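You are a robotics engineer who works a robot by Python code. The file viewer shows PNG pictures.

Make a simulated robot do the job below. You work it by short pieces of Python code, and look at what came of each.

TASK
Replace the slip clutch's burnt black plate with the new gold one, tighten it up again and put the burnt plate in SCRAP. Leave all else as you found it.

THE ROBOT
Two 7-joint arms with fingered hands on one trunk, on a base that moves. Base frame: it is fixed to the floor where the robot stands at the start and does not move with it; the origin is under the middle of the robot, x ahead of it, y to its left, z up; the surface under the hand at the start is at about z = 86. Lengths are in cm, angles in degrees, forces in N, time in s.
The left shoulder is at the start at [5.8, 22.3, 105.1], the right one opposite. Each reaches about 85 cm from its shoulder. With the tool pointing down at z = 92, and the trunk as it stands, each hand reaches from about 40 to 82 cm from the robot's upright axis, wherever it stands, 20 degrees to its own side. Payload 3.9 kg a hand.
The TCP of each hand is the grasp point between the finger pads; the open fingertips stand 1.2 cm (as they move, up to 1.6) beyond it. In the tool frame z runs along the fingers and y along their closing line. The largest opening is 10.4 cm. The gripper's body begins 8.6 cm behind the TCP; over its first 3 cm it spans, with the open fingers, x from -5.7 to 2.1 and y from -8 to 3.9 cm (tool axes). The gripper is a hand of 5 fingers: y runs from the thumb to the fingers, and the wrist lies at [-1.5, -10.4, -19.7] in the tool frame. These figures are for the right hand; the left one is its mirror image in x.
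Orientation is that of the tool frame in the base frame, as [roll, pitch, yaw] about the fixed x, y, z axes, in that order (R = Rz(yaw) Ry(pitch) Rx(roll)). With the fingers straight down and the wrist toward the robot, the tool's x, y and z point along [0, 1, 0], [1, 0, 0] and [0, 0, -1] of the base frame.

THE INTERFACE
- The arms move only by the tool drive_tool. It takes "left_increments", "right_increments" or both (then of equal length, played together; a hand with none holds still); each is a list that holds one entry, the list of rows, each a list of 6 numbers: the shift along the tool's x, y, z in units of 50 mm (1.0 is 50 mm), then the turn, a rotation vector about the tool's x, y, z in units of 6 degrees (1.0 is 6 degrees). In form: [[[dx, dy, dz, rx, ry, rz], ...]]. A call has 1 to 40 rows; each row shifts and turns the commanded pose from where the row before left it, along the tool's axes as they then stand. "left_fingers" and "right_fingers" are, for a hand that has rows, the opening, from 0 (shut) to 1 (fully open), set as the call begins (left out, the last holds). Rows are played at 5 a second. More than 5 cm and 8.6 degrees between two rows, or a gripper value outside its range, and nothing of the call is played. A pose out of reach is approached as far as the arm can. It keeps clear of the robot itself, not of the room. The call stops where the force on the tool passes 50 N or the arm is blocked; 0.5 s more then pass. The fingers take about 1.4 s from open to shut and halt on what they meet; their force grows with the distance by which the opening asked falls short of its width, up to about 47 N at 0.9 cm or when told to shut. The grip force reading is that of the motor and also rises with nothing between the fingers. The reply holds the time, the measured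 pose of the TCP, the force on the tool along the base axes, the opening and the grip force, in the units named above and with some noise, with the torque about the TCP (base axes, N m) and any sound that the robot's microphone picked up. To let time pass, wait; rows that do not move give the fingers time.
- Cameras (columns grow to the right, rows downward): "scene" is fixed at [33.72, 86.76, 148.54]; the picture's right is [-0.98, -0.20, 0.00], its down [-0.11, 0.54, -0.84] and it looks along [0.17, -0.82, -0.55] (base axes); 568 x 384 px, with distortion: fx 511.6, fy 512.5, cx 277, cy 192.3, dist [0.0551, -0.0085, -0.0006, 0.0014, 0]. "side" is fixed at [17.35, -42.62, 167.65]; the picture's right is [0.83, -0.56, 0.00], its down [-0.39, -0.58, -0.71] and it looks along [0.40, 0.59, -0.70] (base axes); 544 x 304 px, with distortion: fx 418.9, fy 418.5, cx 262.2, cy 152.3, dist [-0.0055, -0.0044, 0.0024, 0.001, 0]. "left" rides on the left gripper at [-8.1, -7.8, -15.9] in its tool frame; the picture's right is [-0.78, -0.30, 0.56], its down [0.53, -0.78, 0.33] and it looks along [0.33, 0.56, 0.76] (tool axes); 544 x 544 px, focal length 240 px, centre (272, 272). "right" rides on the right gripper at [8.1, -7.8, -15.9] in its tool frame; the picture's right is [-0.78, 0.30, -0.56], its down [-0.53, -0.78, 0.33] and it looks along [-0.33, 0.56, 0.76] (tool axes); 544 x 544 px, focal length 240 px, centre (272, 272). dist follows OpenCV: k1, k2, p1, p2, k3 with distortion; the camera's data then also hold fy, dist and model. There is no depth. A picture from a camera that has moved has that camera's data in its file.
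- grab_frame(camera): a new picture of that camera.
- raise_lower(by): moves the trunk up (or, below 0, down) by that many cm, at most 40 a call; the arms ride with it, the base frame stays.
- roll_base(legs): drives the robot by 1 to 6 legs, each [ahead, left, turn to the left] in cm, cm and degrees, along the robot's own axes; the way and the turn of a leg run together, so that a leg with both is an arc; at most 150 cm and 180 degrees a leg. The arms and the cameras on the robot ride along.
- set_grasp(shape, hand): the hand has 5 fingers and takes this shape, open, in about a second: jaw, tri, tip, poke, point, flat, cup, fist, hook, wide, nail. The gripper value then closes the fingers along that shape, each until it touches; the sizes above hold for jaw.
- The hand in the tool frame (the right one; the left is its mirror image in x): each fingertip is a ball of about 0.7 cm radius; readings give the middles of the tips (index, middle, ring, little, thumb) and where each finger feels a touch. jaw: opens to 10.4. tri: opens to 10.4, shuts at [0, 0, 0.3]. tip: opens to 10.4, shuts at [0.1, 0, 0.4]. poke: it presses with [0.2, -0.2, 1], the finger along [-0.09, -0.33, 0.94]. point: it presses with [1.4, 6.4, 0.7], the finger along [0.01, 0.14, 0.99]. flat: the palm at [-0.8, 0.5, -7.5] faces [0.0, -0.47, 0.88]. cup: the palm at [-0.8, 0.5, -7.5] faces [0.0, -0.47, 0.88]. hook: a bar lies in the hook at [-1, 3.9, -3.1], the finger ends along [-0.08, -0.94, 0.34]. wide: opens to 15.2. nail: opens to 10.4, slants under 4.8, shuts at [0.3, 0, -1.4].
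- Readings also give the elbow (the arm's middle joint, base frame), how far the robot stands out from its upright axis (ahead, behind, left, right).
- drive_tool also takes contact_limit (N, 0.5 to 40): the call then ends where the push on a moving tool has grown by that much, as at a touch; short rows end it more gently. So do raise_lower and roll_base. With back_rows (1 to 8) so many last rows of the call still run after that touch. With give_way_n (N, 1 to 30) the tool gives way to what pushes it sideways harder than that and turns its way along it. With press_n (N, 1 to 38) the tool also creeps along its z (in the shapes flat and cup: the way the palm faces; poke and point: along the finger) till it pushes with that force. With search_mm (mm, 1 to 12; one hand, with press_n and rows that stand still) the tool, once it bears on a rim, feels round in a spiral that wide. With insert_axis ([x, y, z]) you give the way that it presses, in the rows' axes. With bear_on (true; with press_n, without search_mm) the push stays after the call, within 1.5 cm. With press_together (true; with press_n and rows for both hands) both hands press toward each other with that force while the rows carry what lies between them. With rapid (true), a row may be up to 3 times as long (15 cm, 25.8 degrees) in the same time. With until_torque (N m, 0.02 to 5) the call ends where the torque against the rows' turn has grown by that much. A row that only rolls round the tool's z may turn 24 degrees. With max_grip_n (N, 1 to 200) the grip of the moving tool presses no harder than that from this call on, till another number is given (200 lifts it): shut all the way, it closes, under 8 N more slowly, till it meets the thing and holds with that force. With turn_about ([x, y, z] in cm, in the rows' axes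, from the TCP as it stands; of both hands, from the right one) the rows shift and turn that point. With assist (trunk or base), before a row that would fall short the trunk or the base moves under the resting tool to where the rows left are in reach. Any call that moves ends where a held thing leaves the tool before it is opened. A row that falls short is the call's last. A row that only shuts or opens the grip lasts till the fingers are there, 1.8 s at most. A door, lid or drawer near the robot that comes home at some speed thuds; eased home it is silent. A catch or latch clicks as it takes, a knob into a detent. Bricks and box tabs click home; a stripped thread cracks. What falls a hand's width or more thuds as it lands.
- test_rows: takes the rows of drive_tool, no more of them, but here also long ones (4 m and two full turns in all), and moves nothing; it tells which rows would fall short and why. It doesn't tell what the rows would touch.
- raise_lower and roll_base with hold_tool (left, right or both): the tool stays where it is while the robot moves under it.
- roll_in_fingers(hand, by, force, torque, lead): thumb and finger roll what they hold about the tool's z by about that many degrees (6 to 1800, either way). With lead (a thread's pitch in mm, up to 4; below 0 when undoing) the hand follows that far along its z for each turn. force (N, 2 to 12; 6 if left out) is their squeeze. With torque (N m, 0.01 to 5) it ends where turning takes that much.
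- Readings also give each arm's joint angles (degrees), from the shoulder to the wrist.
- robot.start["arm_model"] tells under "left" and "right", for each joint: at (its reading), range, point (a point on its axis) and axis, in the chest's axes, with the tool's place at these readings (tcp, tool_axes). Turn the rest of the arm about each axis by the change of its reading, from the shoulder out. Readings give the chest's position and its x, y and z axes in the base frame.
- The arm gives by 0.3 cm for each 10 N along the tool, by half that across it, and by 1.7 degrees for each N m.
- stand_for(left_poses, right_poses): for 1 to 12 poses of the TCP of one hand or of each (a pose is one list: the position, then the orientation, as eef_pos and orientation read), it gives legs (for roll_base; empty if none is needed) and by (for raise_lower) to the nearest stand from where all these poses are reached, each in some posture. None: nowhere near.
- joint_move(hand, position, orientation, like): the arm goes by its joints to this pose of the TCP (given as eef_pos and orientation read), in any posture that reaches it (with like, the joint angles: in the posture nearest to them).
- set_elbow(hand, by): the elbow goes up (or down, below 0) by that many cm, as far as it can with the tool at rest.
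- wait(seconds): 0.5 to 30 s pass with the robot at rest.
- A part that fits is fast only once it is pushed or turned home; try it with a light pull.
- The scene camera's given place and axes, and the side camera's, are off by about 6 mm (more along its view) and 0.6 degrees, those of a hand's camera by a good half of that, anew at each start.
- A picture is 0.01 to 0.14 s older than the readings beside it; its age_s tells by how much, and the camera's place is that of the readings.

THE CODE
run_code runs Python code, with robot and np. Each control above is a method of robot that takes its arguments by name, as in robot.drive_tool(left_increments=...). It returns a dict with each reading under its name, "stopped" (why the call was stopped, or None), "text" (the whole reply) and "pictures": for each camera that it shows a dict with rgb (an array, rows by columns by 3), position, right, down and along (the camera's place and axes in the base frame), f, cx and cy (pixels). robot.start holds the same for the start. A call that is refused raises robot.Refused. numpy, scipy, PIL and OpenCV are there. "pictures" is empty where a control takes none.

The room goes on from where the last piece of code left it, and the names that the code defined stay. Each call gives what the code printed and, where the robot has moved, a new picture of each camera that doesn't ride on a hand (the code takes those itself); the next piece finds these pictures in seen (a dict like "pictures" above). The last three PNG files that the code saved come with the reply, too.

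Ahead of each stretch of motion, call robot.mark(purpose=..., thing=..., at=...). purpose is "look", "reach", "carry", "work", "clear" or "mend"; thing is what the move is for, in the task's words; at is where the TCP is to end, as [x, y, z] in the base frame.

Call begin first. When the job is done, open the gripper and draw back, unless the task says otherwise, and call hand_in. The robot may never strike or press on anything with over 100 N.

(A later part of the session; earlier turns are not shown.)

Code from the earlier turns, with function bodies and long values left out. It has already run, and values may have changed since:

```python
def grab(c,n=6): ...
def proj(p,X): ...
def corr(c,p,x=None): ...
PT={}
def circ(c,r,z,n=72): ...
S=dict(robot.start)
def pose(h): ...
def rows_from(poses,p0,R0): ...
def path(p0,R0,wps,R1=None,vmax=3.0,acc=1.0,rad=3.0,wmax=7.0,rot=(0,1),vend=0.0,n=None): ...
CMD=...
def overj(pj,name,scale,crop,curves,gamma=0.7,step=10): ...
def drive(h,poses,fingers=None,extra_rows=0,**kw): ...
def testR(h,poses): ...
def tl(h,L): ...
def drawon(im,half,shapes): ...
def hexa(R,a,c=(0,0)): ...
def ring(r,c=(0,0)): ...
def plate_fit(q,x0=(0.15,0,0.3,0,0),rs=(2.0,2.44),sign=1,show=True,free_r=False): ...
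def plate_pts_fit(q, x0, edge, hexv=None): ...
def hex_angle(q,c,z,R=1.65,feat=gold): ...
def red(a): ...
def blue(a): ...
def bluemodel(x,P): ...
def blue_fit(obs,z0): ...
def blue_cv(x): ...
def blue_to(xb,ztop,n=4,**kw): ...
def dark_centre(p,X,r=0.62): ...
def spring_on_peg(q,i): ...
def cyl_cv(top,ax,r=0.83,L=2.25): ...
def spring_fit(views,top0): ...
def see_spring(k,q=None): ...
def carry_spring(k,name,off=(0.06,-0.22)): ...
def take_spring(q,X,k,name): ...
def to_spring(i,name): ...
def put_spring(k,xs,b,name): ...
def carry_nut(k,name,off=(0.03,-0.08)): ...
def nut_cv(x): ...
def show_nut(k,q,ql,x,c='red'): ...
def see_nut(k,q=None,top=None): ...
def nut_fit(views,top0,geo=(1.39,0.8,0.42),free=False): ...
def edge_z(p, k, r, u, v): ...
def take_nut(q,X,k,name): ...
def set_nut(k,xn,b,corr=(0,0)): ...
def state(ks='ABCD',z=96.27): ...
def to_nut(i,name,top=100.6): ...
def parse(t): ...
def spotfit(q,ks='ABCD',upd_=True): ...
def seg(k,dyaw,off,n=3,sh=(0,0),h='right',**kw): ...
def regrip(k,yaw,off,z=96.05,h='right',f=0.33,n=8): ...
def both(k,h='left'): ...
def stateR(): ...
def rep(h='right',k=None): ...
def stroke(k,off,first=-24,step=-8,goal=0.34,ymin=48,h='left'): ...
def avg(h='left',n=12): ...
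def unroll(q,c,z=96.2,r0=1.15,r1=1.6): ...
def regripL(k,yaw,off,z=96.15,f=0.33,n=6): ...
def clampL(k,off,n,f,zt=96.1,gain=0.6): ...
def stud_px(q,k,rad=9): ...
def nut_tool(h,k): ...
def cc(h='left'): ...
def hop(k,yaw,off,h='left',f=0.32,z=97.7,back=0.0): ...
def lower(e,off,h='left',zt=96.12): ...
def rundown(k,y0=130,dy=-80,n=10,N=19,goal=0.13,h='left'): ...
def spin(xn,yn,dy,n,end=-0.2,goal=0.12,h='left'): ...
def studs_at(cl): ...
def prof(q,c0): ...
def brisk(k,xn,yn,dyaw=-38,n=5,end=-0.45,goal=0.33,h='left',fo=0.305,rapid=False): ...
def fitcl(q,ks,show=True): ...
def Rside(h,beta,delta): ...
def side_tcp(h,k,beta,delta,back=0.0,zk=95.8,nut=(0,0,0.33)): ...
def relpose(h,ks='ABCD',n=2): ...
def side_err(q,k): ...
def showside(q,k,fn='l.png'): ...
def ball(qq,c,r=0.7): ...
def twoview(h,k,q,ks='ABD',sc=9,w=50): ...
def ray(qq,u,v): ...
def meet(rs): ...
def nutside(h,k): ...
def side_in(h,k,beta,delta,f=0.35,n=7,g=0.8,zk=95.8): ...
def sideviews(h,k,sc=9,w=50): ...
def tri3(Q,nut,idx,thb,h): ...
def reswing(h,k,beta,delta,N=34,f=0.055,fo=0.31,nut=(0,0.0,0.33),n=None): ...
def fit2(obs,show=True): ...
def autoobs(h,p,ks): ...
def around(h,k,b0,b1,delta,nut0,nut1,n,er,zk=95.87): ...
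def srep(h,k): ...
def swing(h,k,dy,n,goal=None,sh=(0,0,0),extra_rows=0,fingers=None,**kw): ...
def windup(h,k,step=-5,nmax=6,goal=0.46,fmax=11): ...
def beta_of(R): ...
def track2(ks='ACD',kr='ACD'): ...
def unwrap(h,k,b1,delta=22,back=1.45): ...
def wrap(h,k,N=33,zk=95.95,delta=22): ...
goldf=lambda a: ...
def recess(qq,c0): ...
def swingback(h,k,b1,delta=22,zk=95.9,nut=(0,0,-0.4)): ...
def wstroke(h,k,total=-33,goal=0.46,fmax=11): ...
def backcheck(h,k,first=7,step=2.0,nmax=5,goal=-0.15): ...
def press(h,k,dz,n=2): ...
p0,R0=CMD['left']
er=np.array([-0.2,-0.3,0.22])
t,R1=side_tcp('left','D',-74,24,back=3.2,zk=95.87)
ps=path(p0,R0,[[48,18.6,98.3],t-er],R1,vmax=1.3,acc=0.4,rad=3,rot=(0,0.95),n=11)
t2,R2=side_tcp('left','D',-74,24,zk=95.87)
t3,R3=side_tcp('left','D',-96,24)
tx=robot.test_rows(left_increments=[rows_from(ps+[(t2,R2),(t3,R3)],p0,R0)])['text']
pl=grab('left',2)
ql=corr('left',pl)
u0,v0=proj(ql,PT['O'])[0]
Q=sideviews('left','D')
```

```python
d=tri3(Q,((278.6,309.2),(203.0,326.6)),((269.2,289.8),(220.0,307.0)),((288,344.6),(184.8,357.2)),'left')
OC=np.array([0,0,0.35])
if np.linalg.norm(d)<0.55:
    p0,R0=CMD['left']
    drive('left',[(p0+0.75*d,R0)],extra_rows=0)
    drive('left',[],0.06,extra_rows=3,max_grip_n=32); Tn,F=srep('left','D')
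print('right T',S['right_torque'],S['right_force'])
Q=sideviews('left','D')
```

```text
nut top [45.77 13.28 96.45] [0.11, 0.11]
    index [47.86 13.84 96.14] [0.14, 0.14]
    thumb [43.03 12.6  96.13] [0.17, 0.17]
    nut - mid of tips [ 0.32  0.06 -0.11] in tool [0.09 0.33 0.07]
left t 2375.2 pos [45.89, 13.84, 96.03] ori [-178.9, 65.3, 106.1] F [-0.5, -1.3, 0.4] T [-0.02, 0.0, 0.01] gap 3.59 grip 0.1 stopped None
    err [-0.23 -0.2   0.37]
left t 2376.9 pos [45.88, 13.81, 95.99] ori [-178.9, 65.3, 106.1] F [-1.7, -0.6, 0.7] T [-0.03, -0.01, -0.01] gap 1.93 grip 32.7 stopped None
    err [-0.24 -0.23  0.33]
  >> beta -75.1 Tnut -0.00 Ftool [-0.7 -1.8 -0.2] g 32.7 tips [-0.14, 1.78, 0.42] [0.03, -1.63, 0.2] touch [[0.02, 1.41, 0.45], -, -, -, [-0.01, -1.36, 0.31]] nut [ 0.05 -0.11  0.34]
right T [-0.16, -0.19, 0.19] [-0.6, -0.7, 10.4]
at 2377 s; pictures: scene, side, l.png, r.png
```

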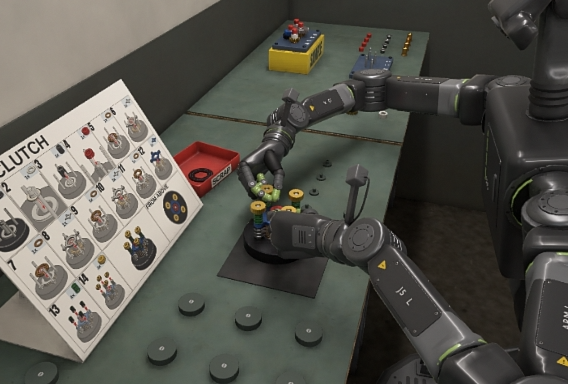

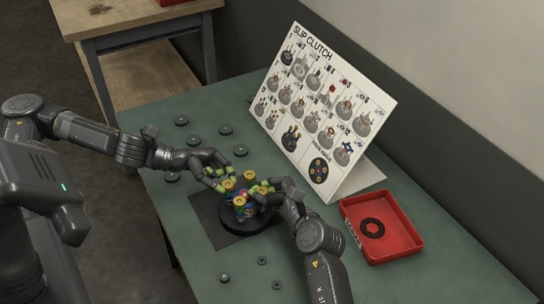

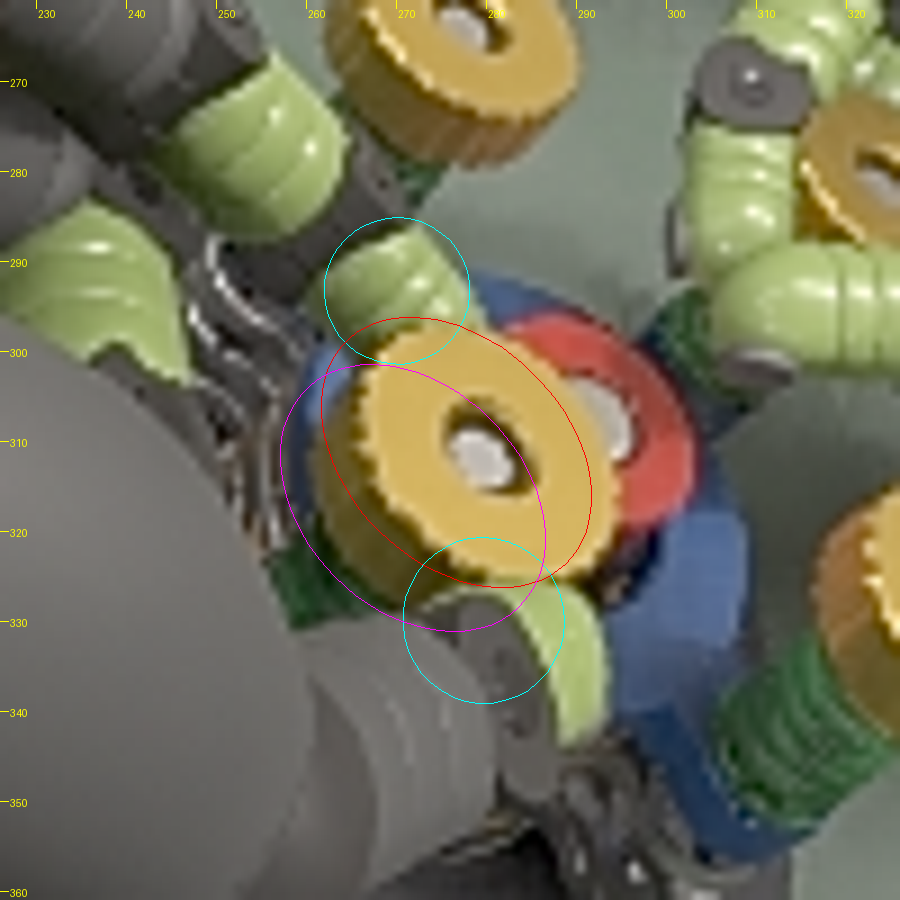

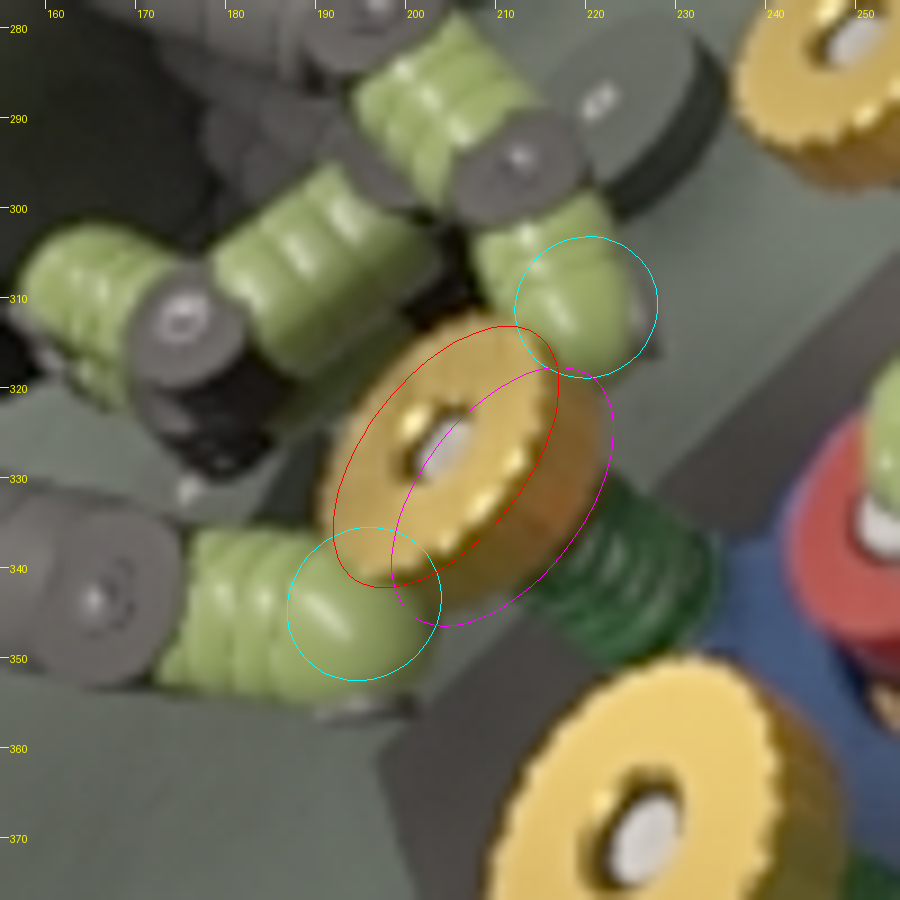

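```python
robot.mark(purpose="work", thing="last thumb nut to tighten", at=[45.9,13.8,95.95])
best=-1; Tn=0
for i in range(6):
    F=pose('left')[1].T@np.array(S['left_force'])
    if beta_of(CMD['left'][1])<-94: break
    r,Tn,F=swing('left','D',-7 if Tn<0.08 else -4,2,sh=tuple(np.clip(F*0.015,-0.08,0.08)*(np.abs(F)>3))); print('      right T',S['right_torque'][2],S['right_force'])
    if r['stopped'] or Tn>0.3 or np.linalg.norm(F)>9 or (best>0.15 and Tn<best): break
    best=max(best,Tn)
Q=sideviews('left','D')
```

```text
left t 2377.7 pos [45.9, 13.83, 95.98] ori [-178.6, 65.5, 99.7] F [-1.7, -1.1, 0.2] T [0.03, -0.02, 0.07] gap 1.91 grip 32.1 stopped None
    err [-0.26 -0.22  0.32]
  >> beta -81.8 Tnut 0.08 Ftool [-0.5 -1.8  0.7] g 32.1 tips [0.04, 1.79, 0.42] [0.03, -1.63, 0.2] touch [[-0.04, 1.49, 0.39], -, -, -, [0.09, -1.32, 0.26]] nut [ 0.03 -0.1   0.36]
      right T 0.23 [-0.4, -1.5, 10.6]
left t 2378.5 pos [45.96, 13.71, 95.77] ori [-178.6, 65.4, 92.4] F [0.2, -1.9, 0.2] T [-0.02, -0.03, 0.04] gap 1.94 grip 31.5 stopped None
    err [-0.24 -0.34  0.11]
  >> beta -89.1 Tnut 0.04 Ftool [-1.   0.2  1.6] g 31.5 tips [0.04, 1.79, 0.42] [0.03, -1.63, 0.2] touch [[-0.01, 1.52, 0.36], -, -, -, [-0.02, -1.3, 0.18]] nut [-0.11 -0.11  0.17]
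      right T 0.14 [-0.9, -0.9, 10.8]
left t 2379.2 pos [46.0, 13.74, 95.74] ori [-178.8, 65.5, 85.2] F [-0.6, -2.1, 0.6] T [0.0, -0.03, 0.08] gap 1.94 grip 31.8 stopped None
    err [-0.24 -0.31  0.08]
  >> beta -96.1 Tnut 0.08 Ftool [-1.4 -0.4  1.7] g 31.8 tips [-0.09, 1.8, 0.46] [-0.11, -1.73, 0.19] touch [[0.09, 1.54, 0.44], -, -, -, [-0.14, -1.31, 0.19]] nut [-0.16 -0.13  0.2 ]
      right T 0.17 [-0.5, -1.0, 10.7]
at 2379 s; pictures: scene, side, l.png, r.png
```

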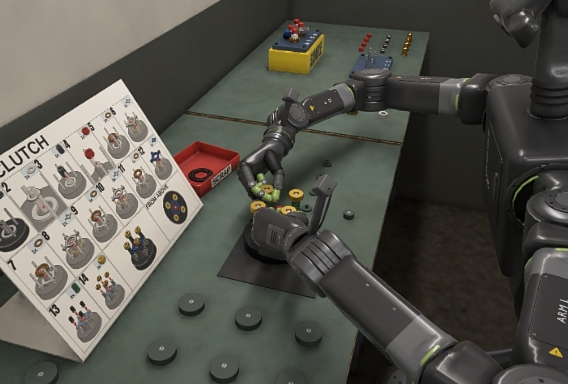

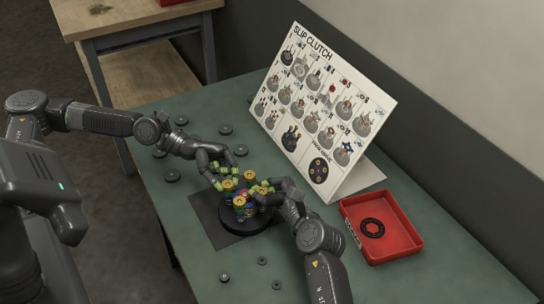

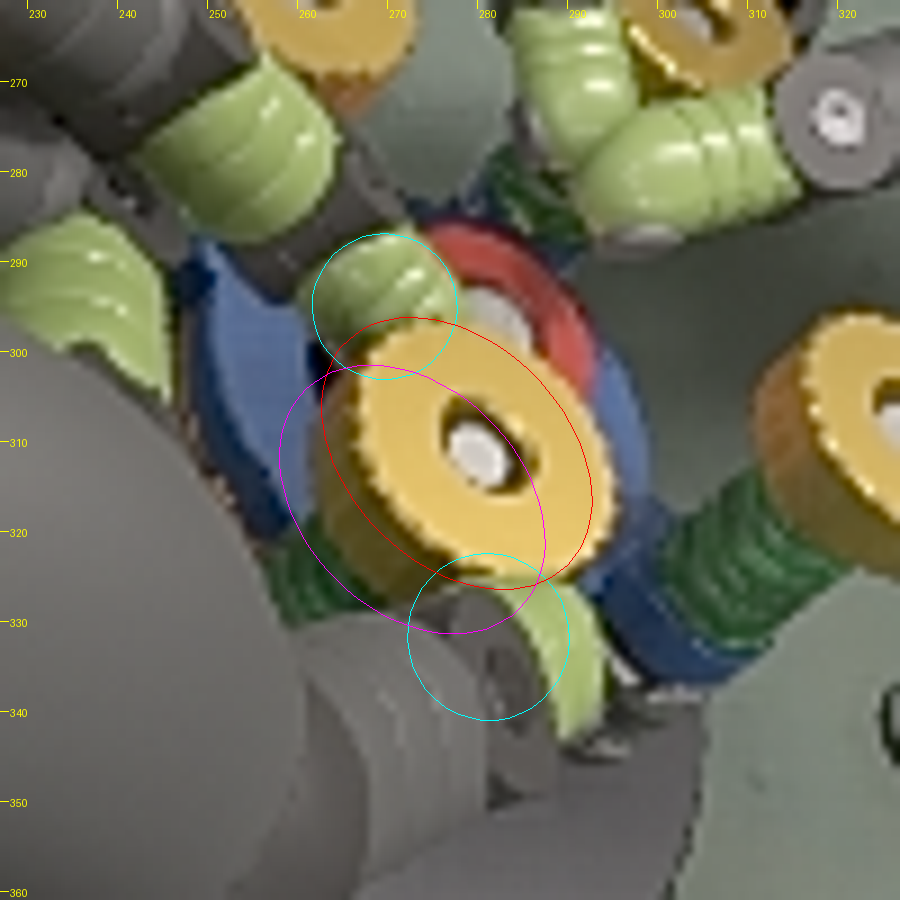

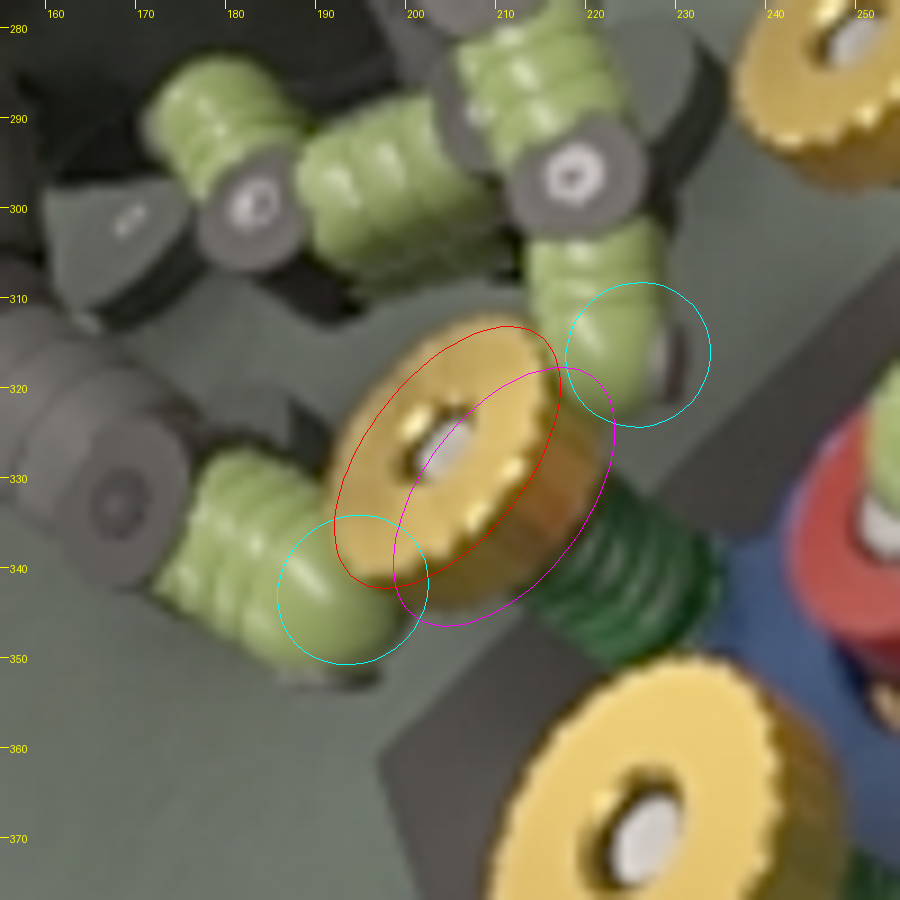

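```python
def pstroke(h,k,b0,b1,delta,nut,N=30,goal=0.27):
    Tn,F=reswing(h,k,b0,delta,N=N,f=0.065,fo=0.3,nut=nut); T0=Tn
    best=-1; Tn=0
    while beta_of(CMD[h][1])>b1+1:
        F=pose(h)[1].T@np.array(S[h+'_force']); step=max(-12 if Tn<0.15 else -4,b1-beta_of(CMD[h][1]))
        r,Tn,F=swing(h,k,step,3 if step<-6 else 1,sh=tuple(np.clip(F*0.015,-0.08,0.08)*(np.abs(F)>3)))
        if r['stopped'] or Tn>goal or np.linalg.norm(F)>8 or (best>0.2 and Tn<best-0.03): return T0,max(best,Tn),True
        best=max(best,Tn)
    return T0,best,False
for i in range(3):
    T0,best,end=pstroke('left','D',-72,-96,24,(0.05,-0.1,0.3)); print('STROKE closing %.2f best %.2f'%(T0,best),'right T',S['right_torque'][2],S['right_force'])
    if end: break
Q=sideviews('left','D')
```

```text
left t 2381.6 pos [45.91, 13.78, 96.02] ori [-179.4, 65.1, 107.9] F [0.2, -0.5, 0.6] T [0.02, 0.01, 0.0] gap 3.17 grip 0.1 stopped None
    err [-0.2  -0.26  0.36]
    off [ 0.05 -0.04  0.02]
left t 2383.2 pos [45.86, 13.92, 95.77] ori [-179.4, 65.1, 107.9] F [0.2, -0.8, -0.9] T [-0.03, -0.02, 0.1] gap 1.94 grip 30.1 stopped None
    err [-0.22 -0.11  0.14]
  >> beta -72.8 Tnut 0.10 Ftool [ 0.5 -0.   1.1] g 30.1 tips [-0.04, 1.75, 0.43] [-0.01, -1.75, 0.37] touch [[-0.13, 1.47, 0.39], -, -, -, [0.02, -1.3, 0.1]] nut [-0.19 -0.13  0.35]
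left t 2384.3 pos [45.9, 13.95, 95.77] ori [-179.1, 65.2, 96.0] F [-0.9, -2.0, 0.0] T [0.05, 0.01, 0.13] gap 1.94 grip 29.4 stopped None
    err [-0.25 -0.09  0.14]
  >> beta -85.0 Tnut 0.13 Ftool [-0.8 -1.1  1.7] g 29.4 tips [0.05, 1.79, 0.4] [-0.01, -1.7, 0.23] touch [[0.01, 1.44, 0.34], -, -, -, [0.08, -1.22, 0.18]] nut [-0.21 -0.09  0.39]
left t 2385.4 pos [46.06, 13.86, 95.87] ori [-178.2, 65.5, 85.2] F [-0.2, -0.2, 1.1] T [-0.03, -0.03, 0.18] gap 2.0 grip 30.3 stopped None
    err [-0.16 -0.18  0.24]
  >> beta -96.8 Tnut 0.18 Ftool [-1.1 -0.2 -0.3] g 30.3 tips [0.05, 1.79, 0.4] [-0.11, -1.82, 0.37] touch [[0.02, 1.42, 0.32], -, -, -, [0.05, -1.33, 0.29]] nut [-0.09 -0.17  0.37]
STROKE closing 0.10 best 0.18 right T 0.2 [-0.9, -2.0, 9.3]
left t 2387.7 pos [46.02, 13.87, 95.68] ori [-179.0, 65.4, 108.3] F [-0.3, -0.2, 1.1] T [0.01, -0.01, 0.04] gap 3.1 grip 0.0 stopped None
    err [-0.06 -0.16  0.05]
    off [-0.28 -0.17 -0.08]
left t 2388.9 pos [45.78, 13.53, 95.99] ori [-179.0, 65.4, 108.2] F [2.3, -1.7, 0.0] T [0.06, -0.04, -0.03] gap 2.06 grip 30.2 stopped None
    err [-0.2  -0.43  0.16]
  >> beta -72.9 Tnut -0.04 Ftool [-1.   1.7  2.1] g 30.2 tips [0.04, 1.91, 0.47] [-0.03, -1.68, 0.17] touch [[0.09, 1.62, 0.34], -, -, -, [0.0, -1.28, 0.18]] nut [0.15 0.06 0.12]
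left t 2390.1 pos [46.01, 13.85, 96.04] ori [-179.1, 65.2, 96.0] F [1.0, -0.1, -0.2] T [0.01, -0.02, 0.09] gap 2.0 grip 30.3 stopped None
    err [-0.03 -0.13  0.21]
  >> beta -85.0 Tnut 0.09 Ftool [0.1 1.  0.3] g 30.3 tips [0.01, 1.75, 0.4] [0.0, -1.73, 0.19] touch [[0.0, 1.51, 0.21], -, -, -, [-0.11, -1.33, 0.23]] nut [ 0.08 -0.19  0.4 ]
left t 2391.1 pos [46.15, 13.99, 96.09] ori [-179.4, 65.2, 84.4] F [3.0, -0.2, -0.4] T [0.04, -0.09, 0.26] gap 2.0 grip 30.5 stopped None
    err [0.04 0.01 0.26]
  >> beta -96.3 Tnut 0.25 Ftool [0.4 3.  0.1] g 30.5 tips [0.04, 1.6, 0.3] [-0.22, -1.76, 0.28] touch [[-0.02, 1.38, 0.44], -, -, -, [-0.22, -1.47, 0.16]] nut [ 0.05 -0.25  0.59]
STROKE closing -0.04 best 0.25 right T 0.16 [-2.5, -2.8, 10.3]
left t 2393.5 pos [45.87, 13.87, 96.16] ori [-179.7, 65.4, 107.8] F [-0.4, 0.3, -0.3] T [0.02, 0.0, -0.01] gap 3.14 grip 0.1 stopped None
    err [-0.11 -0.09  0.33]
    off [ 0.13 -0.03  0.16]
left t 2394.8 pos [45.73, 13.58, 95.89] ori [-179.8, 65.2, 107.5] F [0.4, -3.2, -0.5] T [-0.02, 0.01, 0.03] gap 2.31 grip 30.3 stopped None
    err [-0.25 -0.31  0.19]
  >> beta -72.7 Tnut 0.03 Ftool [-0.9 -0.6  3.1] g 30.3 tips [-0.1, 1.9, 0.31] [-0.18, -1.68, 0.24] touch [[-0.14, 1.4, 0.22], -, -, -, [0.0, -1.14, 0.18]] nut [0.04 0.09 0.14]
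left t 2395.9 pos [45.95, 13.48, 95.85] ori [-178.8, 65.3, 96.6] F [1.1, -2.8, 0.3] T [-0.02, -0.04, 0.17] gap 2.19 grip 29.9 stopped None
    err [-0.1  -0.39  0.17]
  >> beta -84.7 Tnut 0.17 Ftool [-1.5  0.8  2.5] g 29.9 tips [-0.12, 1.73, 0.36] [-0.21, -1.7, 0.18] touch [[-0.12, 1.37, 0.3], -, -, -, [-0.23, -1.27, 0.09]] nut [ 0.06 -0.1  -0.01]
left t 2396.5 pos [45.92, 13.63, 95.83] ori [-178.6, 65.2, 92.9] F [1.2, -1.8, 0.1] T [0.02, -0.04, 0.15] gap 2.2 grip 30.1 stopped None
    err [-0.15 -0.24  0.15]
  >> beta -88.6 Tnut 0.15 Ftool [-0.9  1.1  1.6] g 30.1 tips [-0.12, 1.73, 0.36] [-0.21, -1.7, 0.18] touch [[-0.09, 1.41, 0.25], -, -, -, [-0.22, -1.31, 0.16]] nut [-0.02 -0.07  0.13]
left t 2397.6 pos [46.14, 13.7, 95.77] ori [-178.9, 65.4, 84.8] F [1.2, -0.7, -0.1] T [0.05, -0.06, 0.29] gap 2.2 grip 29.7 stopped None
    err [ 0.02 -0.17  0.09]
  >> beta -96.4 Tnut 0.29 Ftool [-0.2  1.3  0.6] g 29.7 tips [-0.12, 1.73, 0.36] [-0.31, -1.78, 0.26] touch [[-0.13, 1.44, 0.24], -, -, -, [-0.15, -1.28, 0.17]] nut [-0.12 -0.27  0.2 ]
STROKE closing 0.03 best 0.29 right T 0.16 [-1.5, -1.5, 11.0]
at 2398 s; pictures: scene, side, l.png, r.png
```

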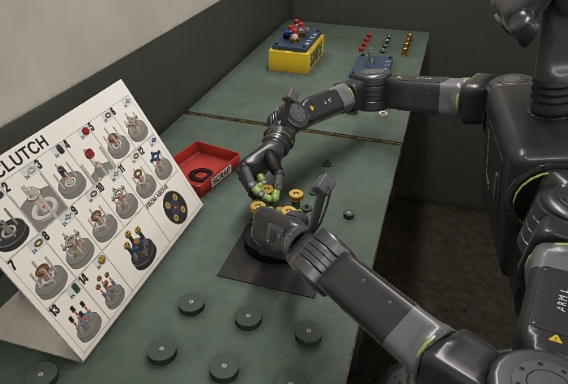

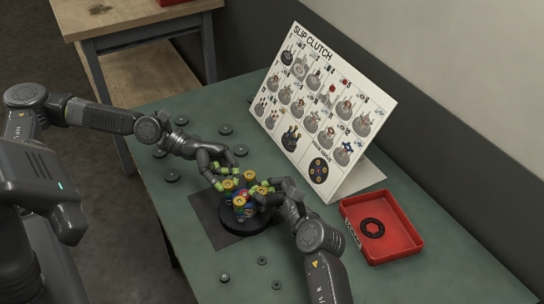

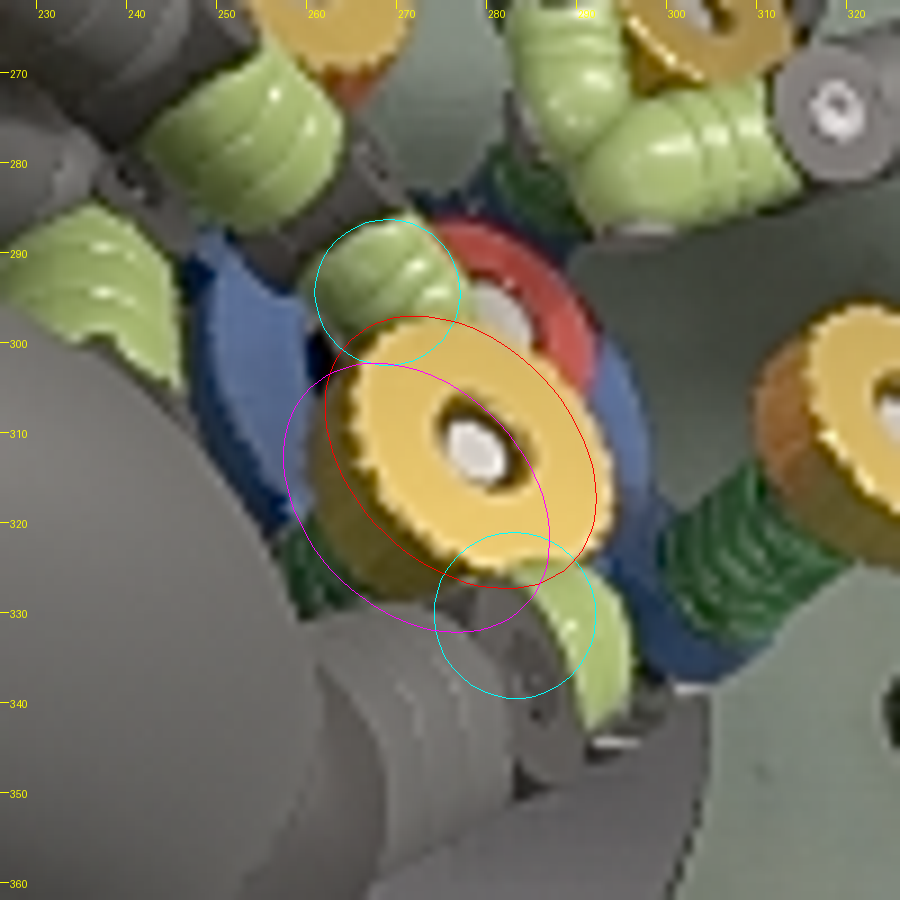

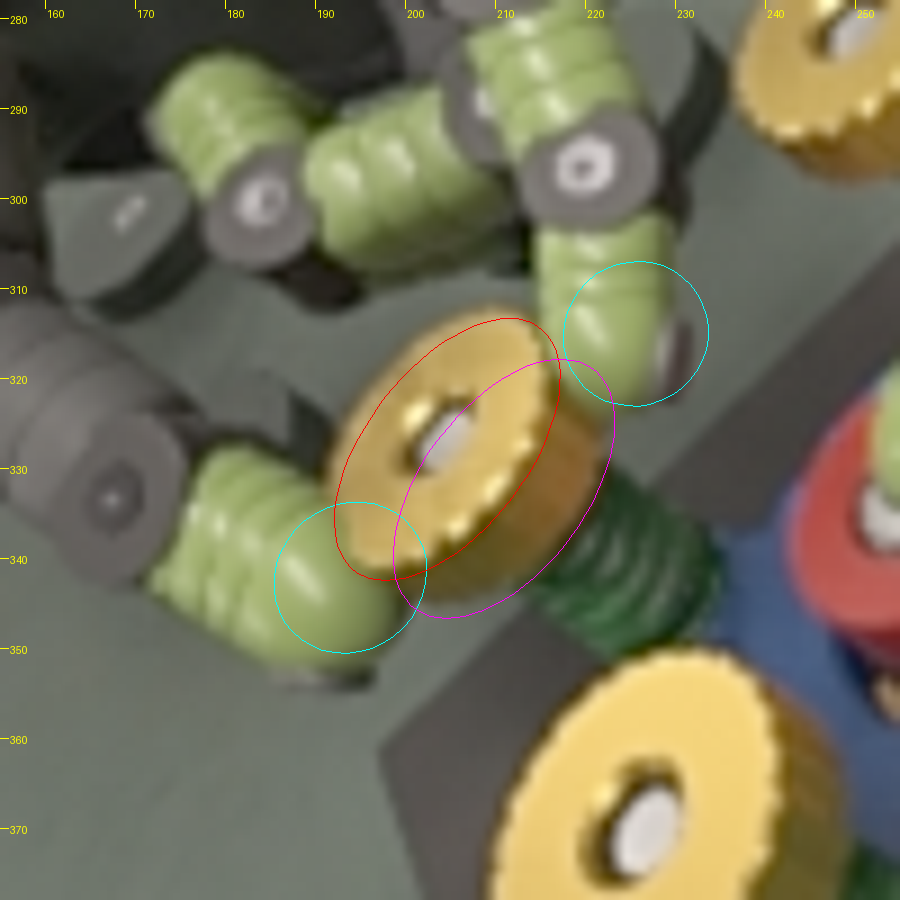

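```python
OC=np.array([0,0,0.35])
TnD=backcheck('left','D',first=10,step=3,nmax=4,goal=-0.13)
if TnD<-0.08: swing('left','D',-6,2)
OC=np.array([-0.25,0.0,-1.9])
print('--- B'); srep('right','B')
TnB=backcheck('right','B',first=4,step=2,nmax=4,goal=-0.13)
```

```text
left t 2398.5 pos [45.97, 13.63, 95.98] ori [-178.9, 65.5, 94.4] F [1.0, 0.0, -0.6] T [0.02, 0.1, -0.04] gap 2.15 grip 29.8 stopped None
    err [-0.09 -0.24  0.3 ]
  >> beta -86.8 Tnut -0.04 Ftool [0.5 1.  0.3] g 29.8 tips [-0.12, 1.73, 0.36] [0.02, -1.68, 0.23] touch [[-0.08, 1.58, 0.29], -, -, -, [0.01, -1.22, 0.32]] nut [ 0.11 -0.13  0.18]
left t 2399.0 pos [45.92, 13.58, 95.96] ori [-178.4, 65.5, 97.8] F [1.1, 2.3, 2.4] T [0.0, 0.06, -0.04] gap 2.19 grip 30.3 stopped None
    err [-0.12 -0.29  0.28]
  >> beta -84.0 Tnut -0.04 Ftool [-1.3  1.3 -3. ] g 30.3 tips [-0.07, 1.9, 0.35] [0.01, -1.63, 0.17] touch [[-0.1, 1.48, 0.25], -, -, -, [0.0, -1.17, 0.19]] nut [ 0.12 -0.08  0.13]
left t 2399.6 pos [45.79, 13.67, 95.99] ori [-178.6, 65.4, 100.4] F [3.4, -0.7, 1.6] T [-0.01, 0.09, -0.05] gap 2.17 grip 30.2 stopped None
    err [-0.24 -0.19  0.31]
  >> beta -81.1 Tnut -0.06 Ftool [-2.   3.2  0.4] g 30.2 tips [-0.07, 1.9, 0.35] [0.1, -1.64, 0.19] touch [[-0.14, 1.64, 0.31], -, -, -, [0.09, -1.24, 0.23]] nut [0.1  0.03 0.24]
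left t 2400.1 pos [45.81, 13.66, 96.0] ori [-179.1, 65.6, 102.8] F [0.4, 0.0, 0.7] T [-0.02, 0.11, -0.05] gap 2.14 grip 29.9 stopped None
    err [-0.24 -0.21  0.32]
  >> beta -78.2 Tnut -0.05 Ftool [-0.7  0.4 -0.2] g 29.9 tips [-0.07, 1.9, 0.35] [0.1, -1.64, 0.19] touch [[-0.02, 1.49, 0.33], -, -, -, [0.05, -1.19, 0.15]] nut [0.12 0.01 0.23]
left t 2400.6 pos [45.7, 13.59, 96.0] ori [-178.7, 65.3, 106.3] F [0.7, 0.5, -1.8] T [0.0, 0.05, -0.12] gap 2.24 grip 29.8 stopped None
    err [-0.33 -0.27  0.32]
  >> beta -75.1 Tnut -0.12 Ftool [1.8 0.8 0.5] g 29.8 tips [-0.07, 1.9, 0.35] [0.04, -1.53, 0.11] touch [[-0.06, 1.62, 0.27], -, -, -, [0.11, -1.05, 0.24]] nut [0.13 0.12 0.2 ]
left t 2401.4 pos [45.74, 13.63, 95.96] ori [-178.9, 65.5, 100.5] F [1.5, -0.5, -0.5] T [0.0, 0.04, 0.08] gap 2.21 grip 29.8 stopped None
    err [-0.32 -0.24  0.28]
  >> beta -80.7 Tnut 0.08 Ftool [0.1 1.4 0.9] g 29.8 tips [-0.07, 1.9, 0.35] [0.0, -1.57, 0.21] touch [[-0.11, 1.65, 0.35], -, -, -, [-0.01, -1.27, 0.15]] nut [0.09 0.09 0.2 ]
--- B
  >> beta 121.1 Tnut 0.17 Ftool [ 9.1 -1.9 -4.6] g 33.1 tips [0.21, 0.1, -0.11] [0.19, -0.95, 0.04] touch [[0.2, 0.54, -0.93], [-0.73, 0.06, -3.44], -, -, [0.24, -1.28, -1.52]] nut [-0.04 -0.32 -1.93]
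right t 2402.1 pos [50.3, 9.34, 95.19] ori [-178.7, -67.9, 123.7] F [-4.9, -1.7, 5.0] T [-0.05, -0.14, -0.13] gap 1.31 grip 33.4 stopped None
    err [-0.33  0.28  0.42]
  >> beta 125.1 Tnut -0.04 Ftool [ 5.1 -5.  -0.6] g 33.4 tips [0.21, 0.1, -0.11] [0.24, -0.88, 0.02] touch [[0.11, 0.99, -1.39], [-0.63, 0.04, -3.39], -, -, [0.24, -1.29, -1.53]] nut [-0.18 -0.34 -2.07]
right t 2402.6 pos [50.22, 9.26, 95.26] ori [-179.4, -67.9, 126.0] F [-3.1, -0.8, 6.1] T [-0.04, -0.11, -0.06] gap 1.31 grip 33.0 stopped None
    err [-0.3   0.26  0.44]
  >> beta 126.6 Tnut -0.01 Ftool [ 6.1 -3.  -1.2] g 33.0 tips [0.21, 0.1, -0.11] [0.24, -0.88, 0.02] touch [[0.19, 0.99, -1.47], [-0.68, 0.07, -3.44], -, -, [0.2, -1.22, -1.6]] nut [-0.24 -0.29 -2.02]
right t 2403.3 pos [50.15, 9.11, 95.3] ori [-179.2, -67.9, 128.0] F [-0.4, 0.2, 2.9] T [0.01, -0.08, -0.05] gap 1.31 grip 33.0 stopped None
    err [-0.3   0.13  0.42]
  >> beta 128.9 Tnut -0.05 Ftool [ 2.8 -0.2 -0.7] g 33.0 tips [0.21, 0.1, -0.11] [0.24, -0.88, 0.02] touch [[0.23, 1.18, -1.42], [-0.64, 0.13, -3.47], -, -, [0.15, -1.28, -1.46]] nut [-0.24 -0.21 -1.92]
right t 2403.7 pos [50.1, 9.09, 95.3] ori [-179.9, -67.9, 130.5] F [-2.1, -1.3, 4.0] T [0.02, -0.03, -0.07] gap 1.29 grip 32.9 stopped None
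    err [-0.3   0.15  0.42]
  >> beta 130.6 Tnut -0.02 Ftool [ 3.8 -2.4 -1.2] g 32.9 tips [0.21, 0.1, -0.11] [0.24, -0.88, 0.02] touch [[0.24, 0.95, -1.41], [-0.68, 0.09, -3.34], -, -, [0.28, -1.28, -1.49]] nut [-0.25 -0.22 -1.93]
right t 2404.2 pos [49.94, 8.99, 95.29] ori [-179.0, -68.2, 131.5] F [-2.7, -2.8, 4.2] T [-0.01, -0.11, -0.08] gap 1.29 grip 33.2 stopped None
    err [-0.4   0.08  0.37]
  >> beta 132.6 Tnut -0.01 Ftool [ 3.8 -3.9 -1.8] g 33.2 tips [0.21, 0.1, -0.11] [0.24, -0.88, 0.02] touch [[0.23, 1.05, -1.39], [-0.64, 0.05, -3.36], -, -, [0.19, -1.25, -1.54]] nut [-0.24 -0.1  -1.96]
at 2404 s; pictures: scene, side
```

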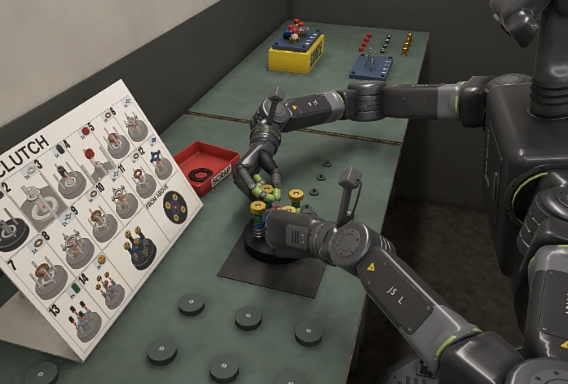

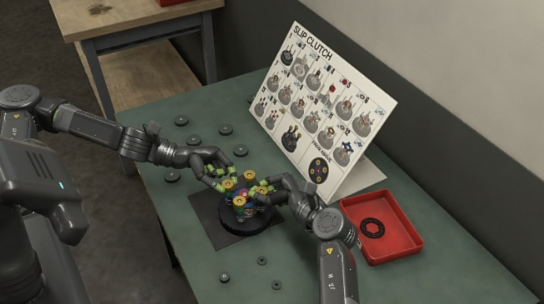

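```python
robot.mark(purpose="work", thing="third thumb nut to tighten", at=[50.4,9.3,95.2])
p0,R0=CMD['right']; CMD['right']=(p0,R0)
r,Tn,F=swing('right','B',-6,3,sh=tuple(R0.T@np.array([0,0,-0.7]))); print('    Fbase',S['right_force'],'left T',S['left_torque'][2])
for i in range(6):
    if Tn>0.3 or np.hypot(*S['right_force'][:2])>11: break
    r,Tn,F=swing('right','B',-3,1); print('    Fbase',S['right_force'],'left T',S['left_torque'][2])
```

```text
right t 2405.1 pos [50.24, 9.19, 95.17] ori [179.7, -67.8, 127.0] F [-1.1, -0.3, 13.4] T [-0.26, -0.26, -0.01] gap 1.29 grip 33.6 stopped None
    err [-0.25  0.16  0.95]
  >> beta 126.7 Tnut 0.01 Ftool [12.6 -1.  -4.7] g 33.6 tips [0.21, 0.1, -0.11] [0.24, -0.88, 0.02] touch [[0.19, 1.03, -1.41], [-0.71, 0.05, -3.51], -, -, [0.22, -1.28, -1.54]] nut [-0.13 -0.26 -1.99]
    Fbase [-1.1, -0.3, 13.4] left T 0.0
right t 2405.7 pos [50.31, 9.19, 95.23] ori [179.4, -67.5, 124.2] F [-2.3, -0.8, 17.5] T [-0.33, -0.24, 0.06] gap 1.29 grip 32.9 stopped None
    err [-0.26  0.1   1.01]
  >> beta 123.6 Tnut 0.10 Ftool [16.4 -2.3 -6.1] g 32.9 tips [0.21, 0.1, -0.11] [0.24, -0.88, 0.02] touch [[0.18, 0.99, -1.4], [-0.71, 0.17, -3.46], -, -, [0.18, -1.31, -1.54]] nut [-0.19 -0.22 -1.94]
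    Fbase [-2.3, -0.8, 17.5] left T 0.03
right t 2406.4 pos [50.49, 9.21, 95.24] ori [179.4, -67.6, 121.5] F [-0.3, -0.5, 15.8] T [-0.4, -0.29, 0.2] gap 1.28 grip 32.5 stopped None
    err [-0.16  0.07  1.02]
  >> beta 120.9 Tnut 0.21 Ftool [14.5 -0.5 -6.3] g 32.5 tips [0.33, 0.1, 0.07] [0.24, -0.88, 0.02] touch [[0.21, 0.45, -0.79], [-0.71, 0.19, -3.29], -, -, [0.24, -1.29, -1.47]] nut [-0.17 -0.29 -1.87]
    Fbase [-0.3, -0.5, 15.8] left T -0.01
right t 2406.8 pos [50.57, 9.4, 95.22] ori [179.8, -67.3, 118.5] F [-2.3, -0.7, 16.3] T [-0.44, -0.26, 0.31] gap 1.32 grip 33.2 stopped None
    err [-0.17  0.21  1.  ]
  >> beta 118.3 Tnut 0.35 Ftool [15.2 -2.3 -5.9] g 33.2 tips [0.33, 0.1, 0.07] [0.24, -0.88, 0.02] touch [[0.36, 0.7, -1.0], [-0.73, 0.2, -3.29], -, -, [0.19, -1.28, -1.5]] nut [-0.21 -0.37 -2.01]
    Fbase [-2.3, -0.7, 16.3] left T -0.02
at 2407 s; pictures: scene, side
```

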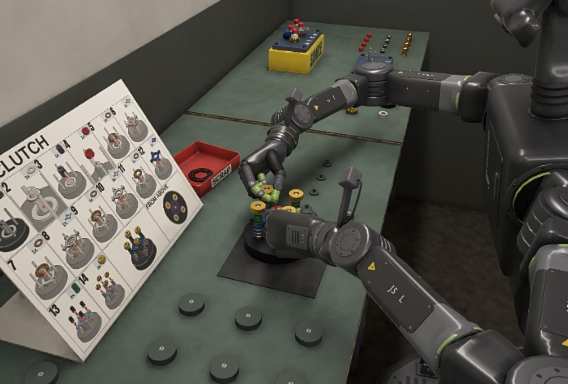

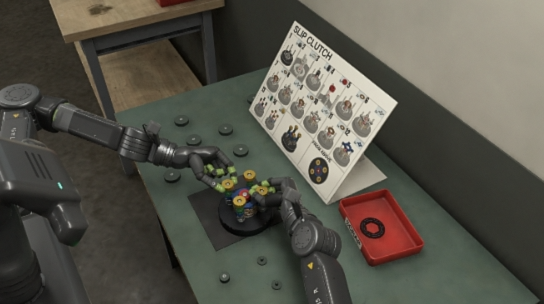

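```python
from PIL import Image
ims={}
for c in ['left','right','scene','side']:
    ims[c]=grab(c,3)
def sv(a,fn,sc=2,box=None):
    im=Image.fromarray(np.clip(a,0,255).astype(np.uint8))
    if box: im=im.crop(box)
    im.resize((im.width*sc,im.height*sc),Image.LANCZOS).save(fn)
sv(ims['left']['rgb'],'l.png',2); sv(ims['right']['rgb'],'r.png',2); sv(ims['scene']['rgb'],'s.png',2)
print(S['text'])
print(robot.start.get('text','')[:3000])
```

```text
clock: 2406.8
left_eef_pos: [45.89, 13.65, 95.96]
left_orientation: [-179.4, 65.4, 100.1]
left_force: [2.3, 0.2, -0.4]
left_torque: [-0.01, -0.05, -0.02]
left_finger_gap: 2.14
left_grasp_force: 30.2
left_shape: tip
left_fingertips: [[-0.07, 1.9, 0.35], [0.74, -0.27, -5.96], [2.54, -0.5, -6.61], [3.74, -0.54, -7.14], [-0.13, -1.64, 0.2]]
left_touch: [[-0.1, 1.56, 0.43], -, -, -, [-0.14, -1.25, 0.22]]
left_joint angles: [105.7, 78.8, -101.9, 134.9, 42.7, -20.9, 122.1]
left_elbow: [14.05, 54.08, 105.67]
right_eef_pos: [50.57, 9.4, 95.22]
right_orientation: [179.8, -67.3, 118.5]
right_force: [-2.3, -0.7, 16.3]
right_torque: [-0.44, -0.26, 0.31]
right_finger_gap: 1.32
right_grasp_force: 33.2
right_shape: tip
right_fingertips: [[0.33, 0.1, 0.07], [-1.0, -0.07, -6.04], [-2.52, -0.51, -6.53], [-3.7, -0.64, -7.1], [0.24, -0.88, 0.02]]
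right_touch: [[0.36, 0.7, -1.0], [-0.73, 0.2, -3.29], -, -, [0.19, -1.28, -1.5]]
right_joint angles: [90.7, 32.1, -84.5, 94.7, -57.4, 25.4, -146.6]
right_elbow: [34.11, -38.18, 100.96]
right joints allow a turn about the tool's z of: [140.0, -20.0]
trunk travel left (down, up): [-17.4, 21.7]
robot x, y, heading: [-0.0, 0.05, 0.0]
stands out: [58.4, 42.4, 60.9, 44.7]
chest position: [1.87, 0.11, 105.85]
chest axes: [[0.9862, -0.0001, -0.1654], [0.0, 1.0, -0.0009], [0.1654, 0.0009, 0.9862]]
clock: 0.0
left_eef_pos: [41.91, 36.97, 109.99]
left_orientation: [-180.0, -0.1, 90.0]
left_force: [-0.5, -0.4, 0.0]
left_torque: [-0.03, -0.01, 0.02]
left_finger_gap: 10.36
left_grasp_force: 0.1
left_shape: jaw
left_fingertips: [[-0.56, 5.77, 0.34], [1.07, 5.86, 0.36], [2.8, 5.92, -0.05], [4.32, 5.68, -1.88], [0.05, -5.84, 0.16]]
left_joint angles: [93.9, 66.3, -28.2, 110.9, 81.7, -115.3, 33.8]
left_elbow: [20.04, 52.12, 105.34]
right_eef_pos: [52.15, -1.58, 109.25]
right_orientation: [-179.9, 0.1, 90.0]
right_force: [0.2, -0.5, 0.2]
right_torque: [-0.02, 0.01, -0.06]
right_finger_gap: 10.35
right_grasp_force: 0.0
right_shape: jaw
right_fingertips: [[0.61, 5.8, 0.21], [-1.18, 5.88, 0.4], [-2.8, 5.93, 0.0], [-4.3, 5.67, -1.88], [0.01, -5.89, 0.22]]
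right_joint angles: [114.3, 15.0, -64.0, 90.6, -112.5, 108.7, -113.2]
right_elbow: [36.53, -29.12, 113.93]
trunk travel left (down, up): [-17.5, 21.6]
robot x, y, heading: [-0.0, 0.05, 0.0]
stands out: [59.9, 42.4, 59.8, 36.1]
chest position: [2.04, 0.15, 105.73]
chest axes: [[0.9857, -0.0003, -0.1683], [0.0, 1.0, -0.0016], [0.1683, 0.0016, 0.9857]]
at 2407 s; pictures: l.png, r.png, s.png
```

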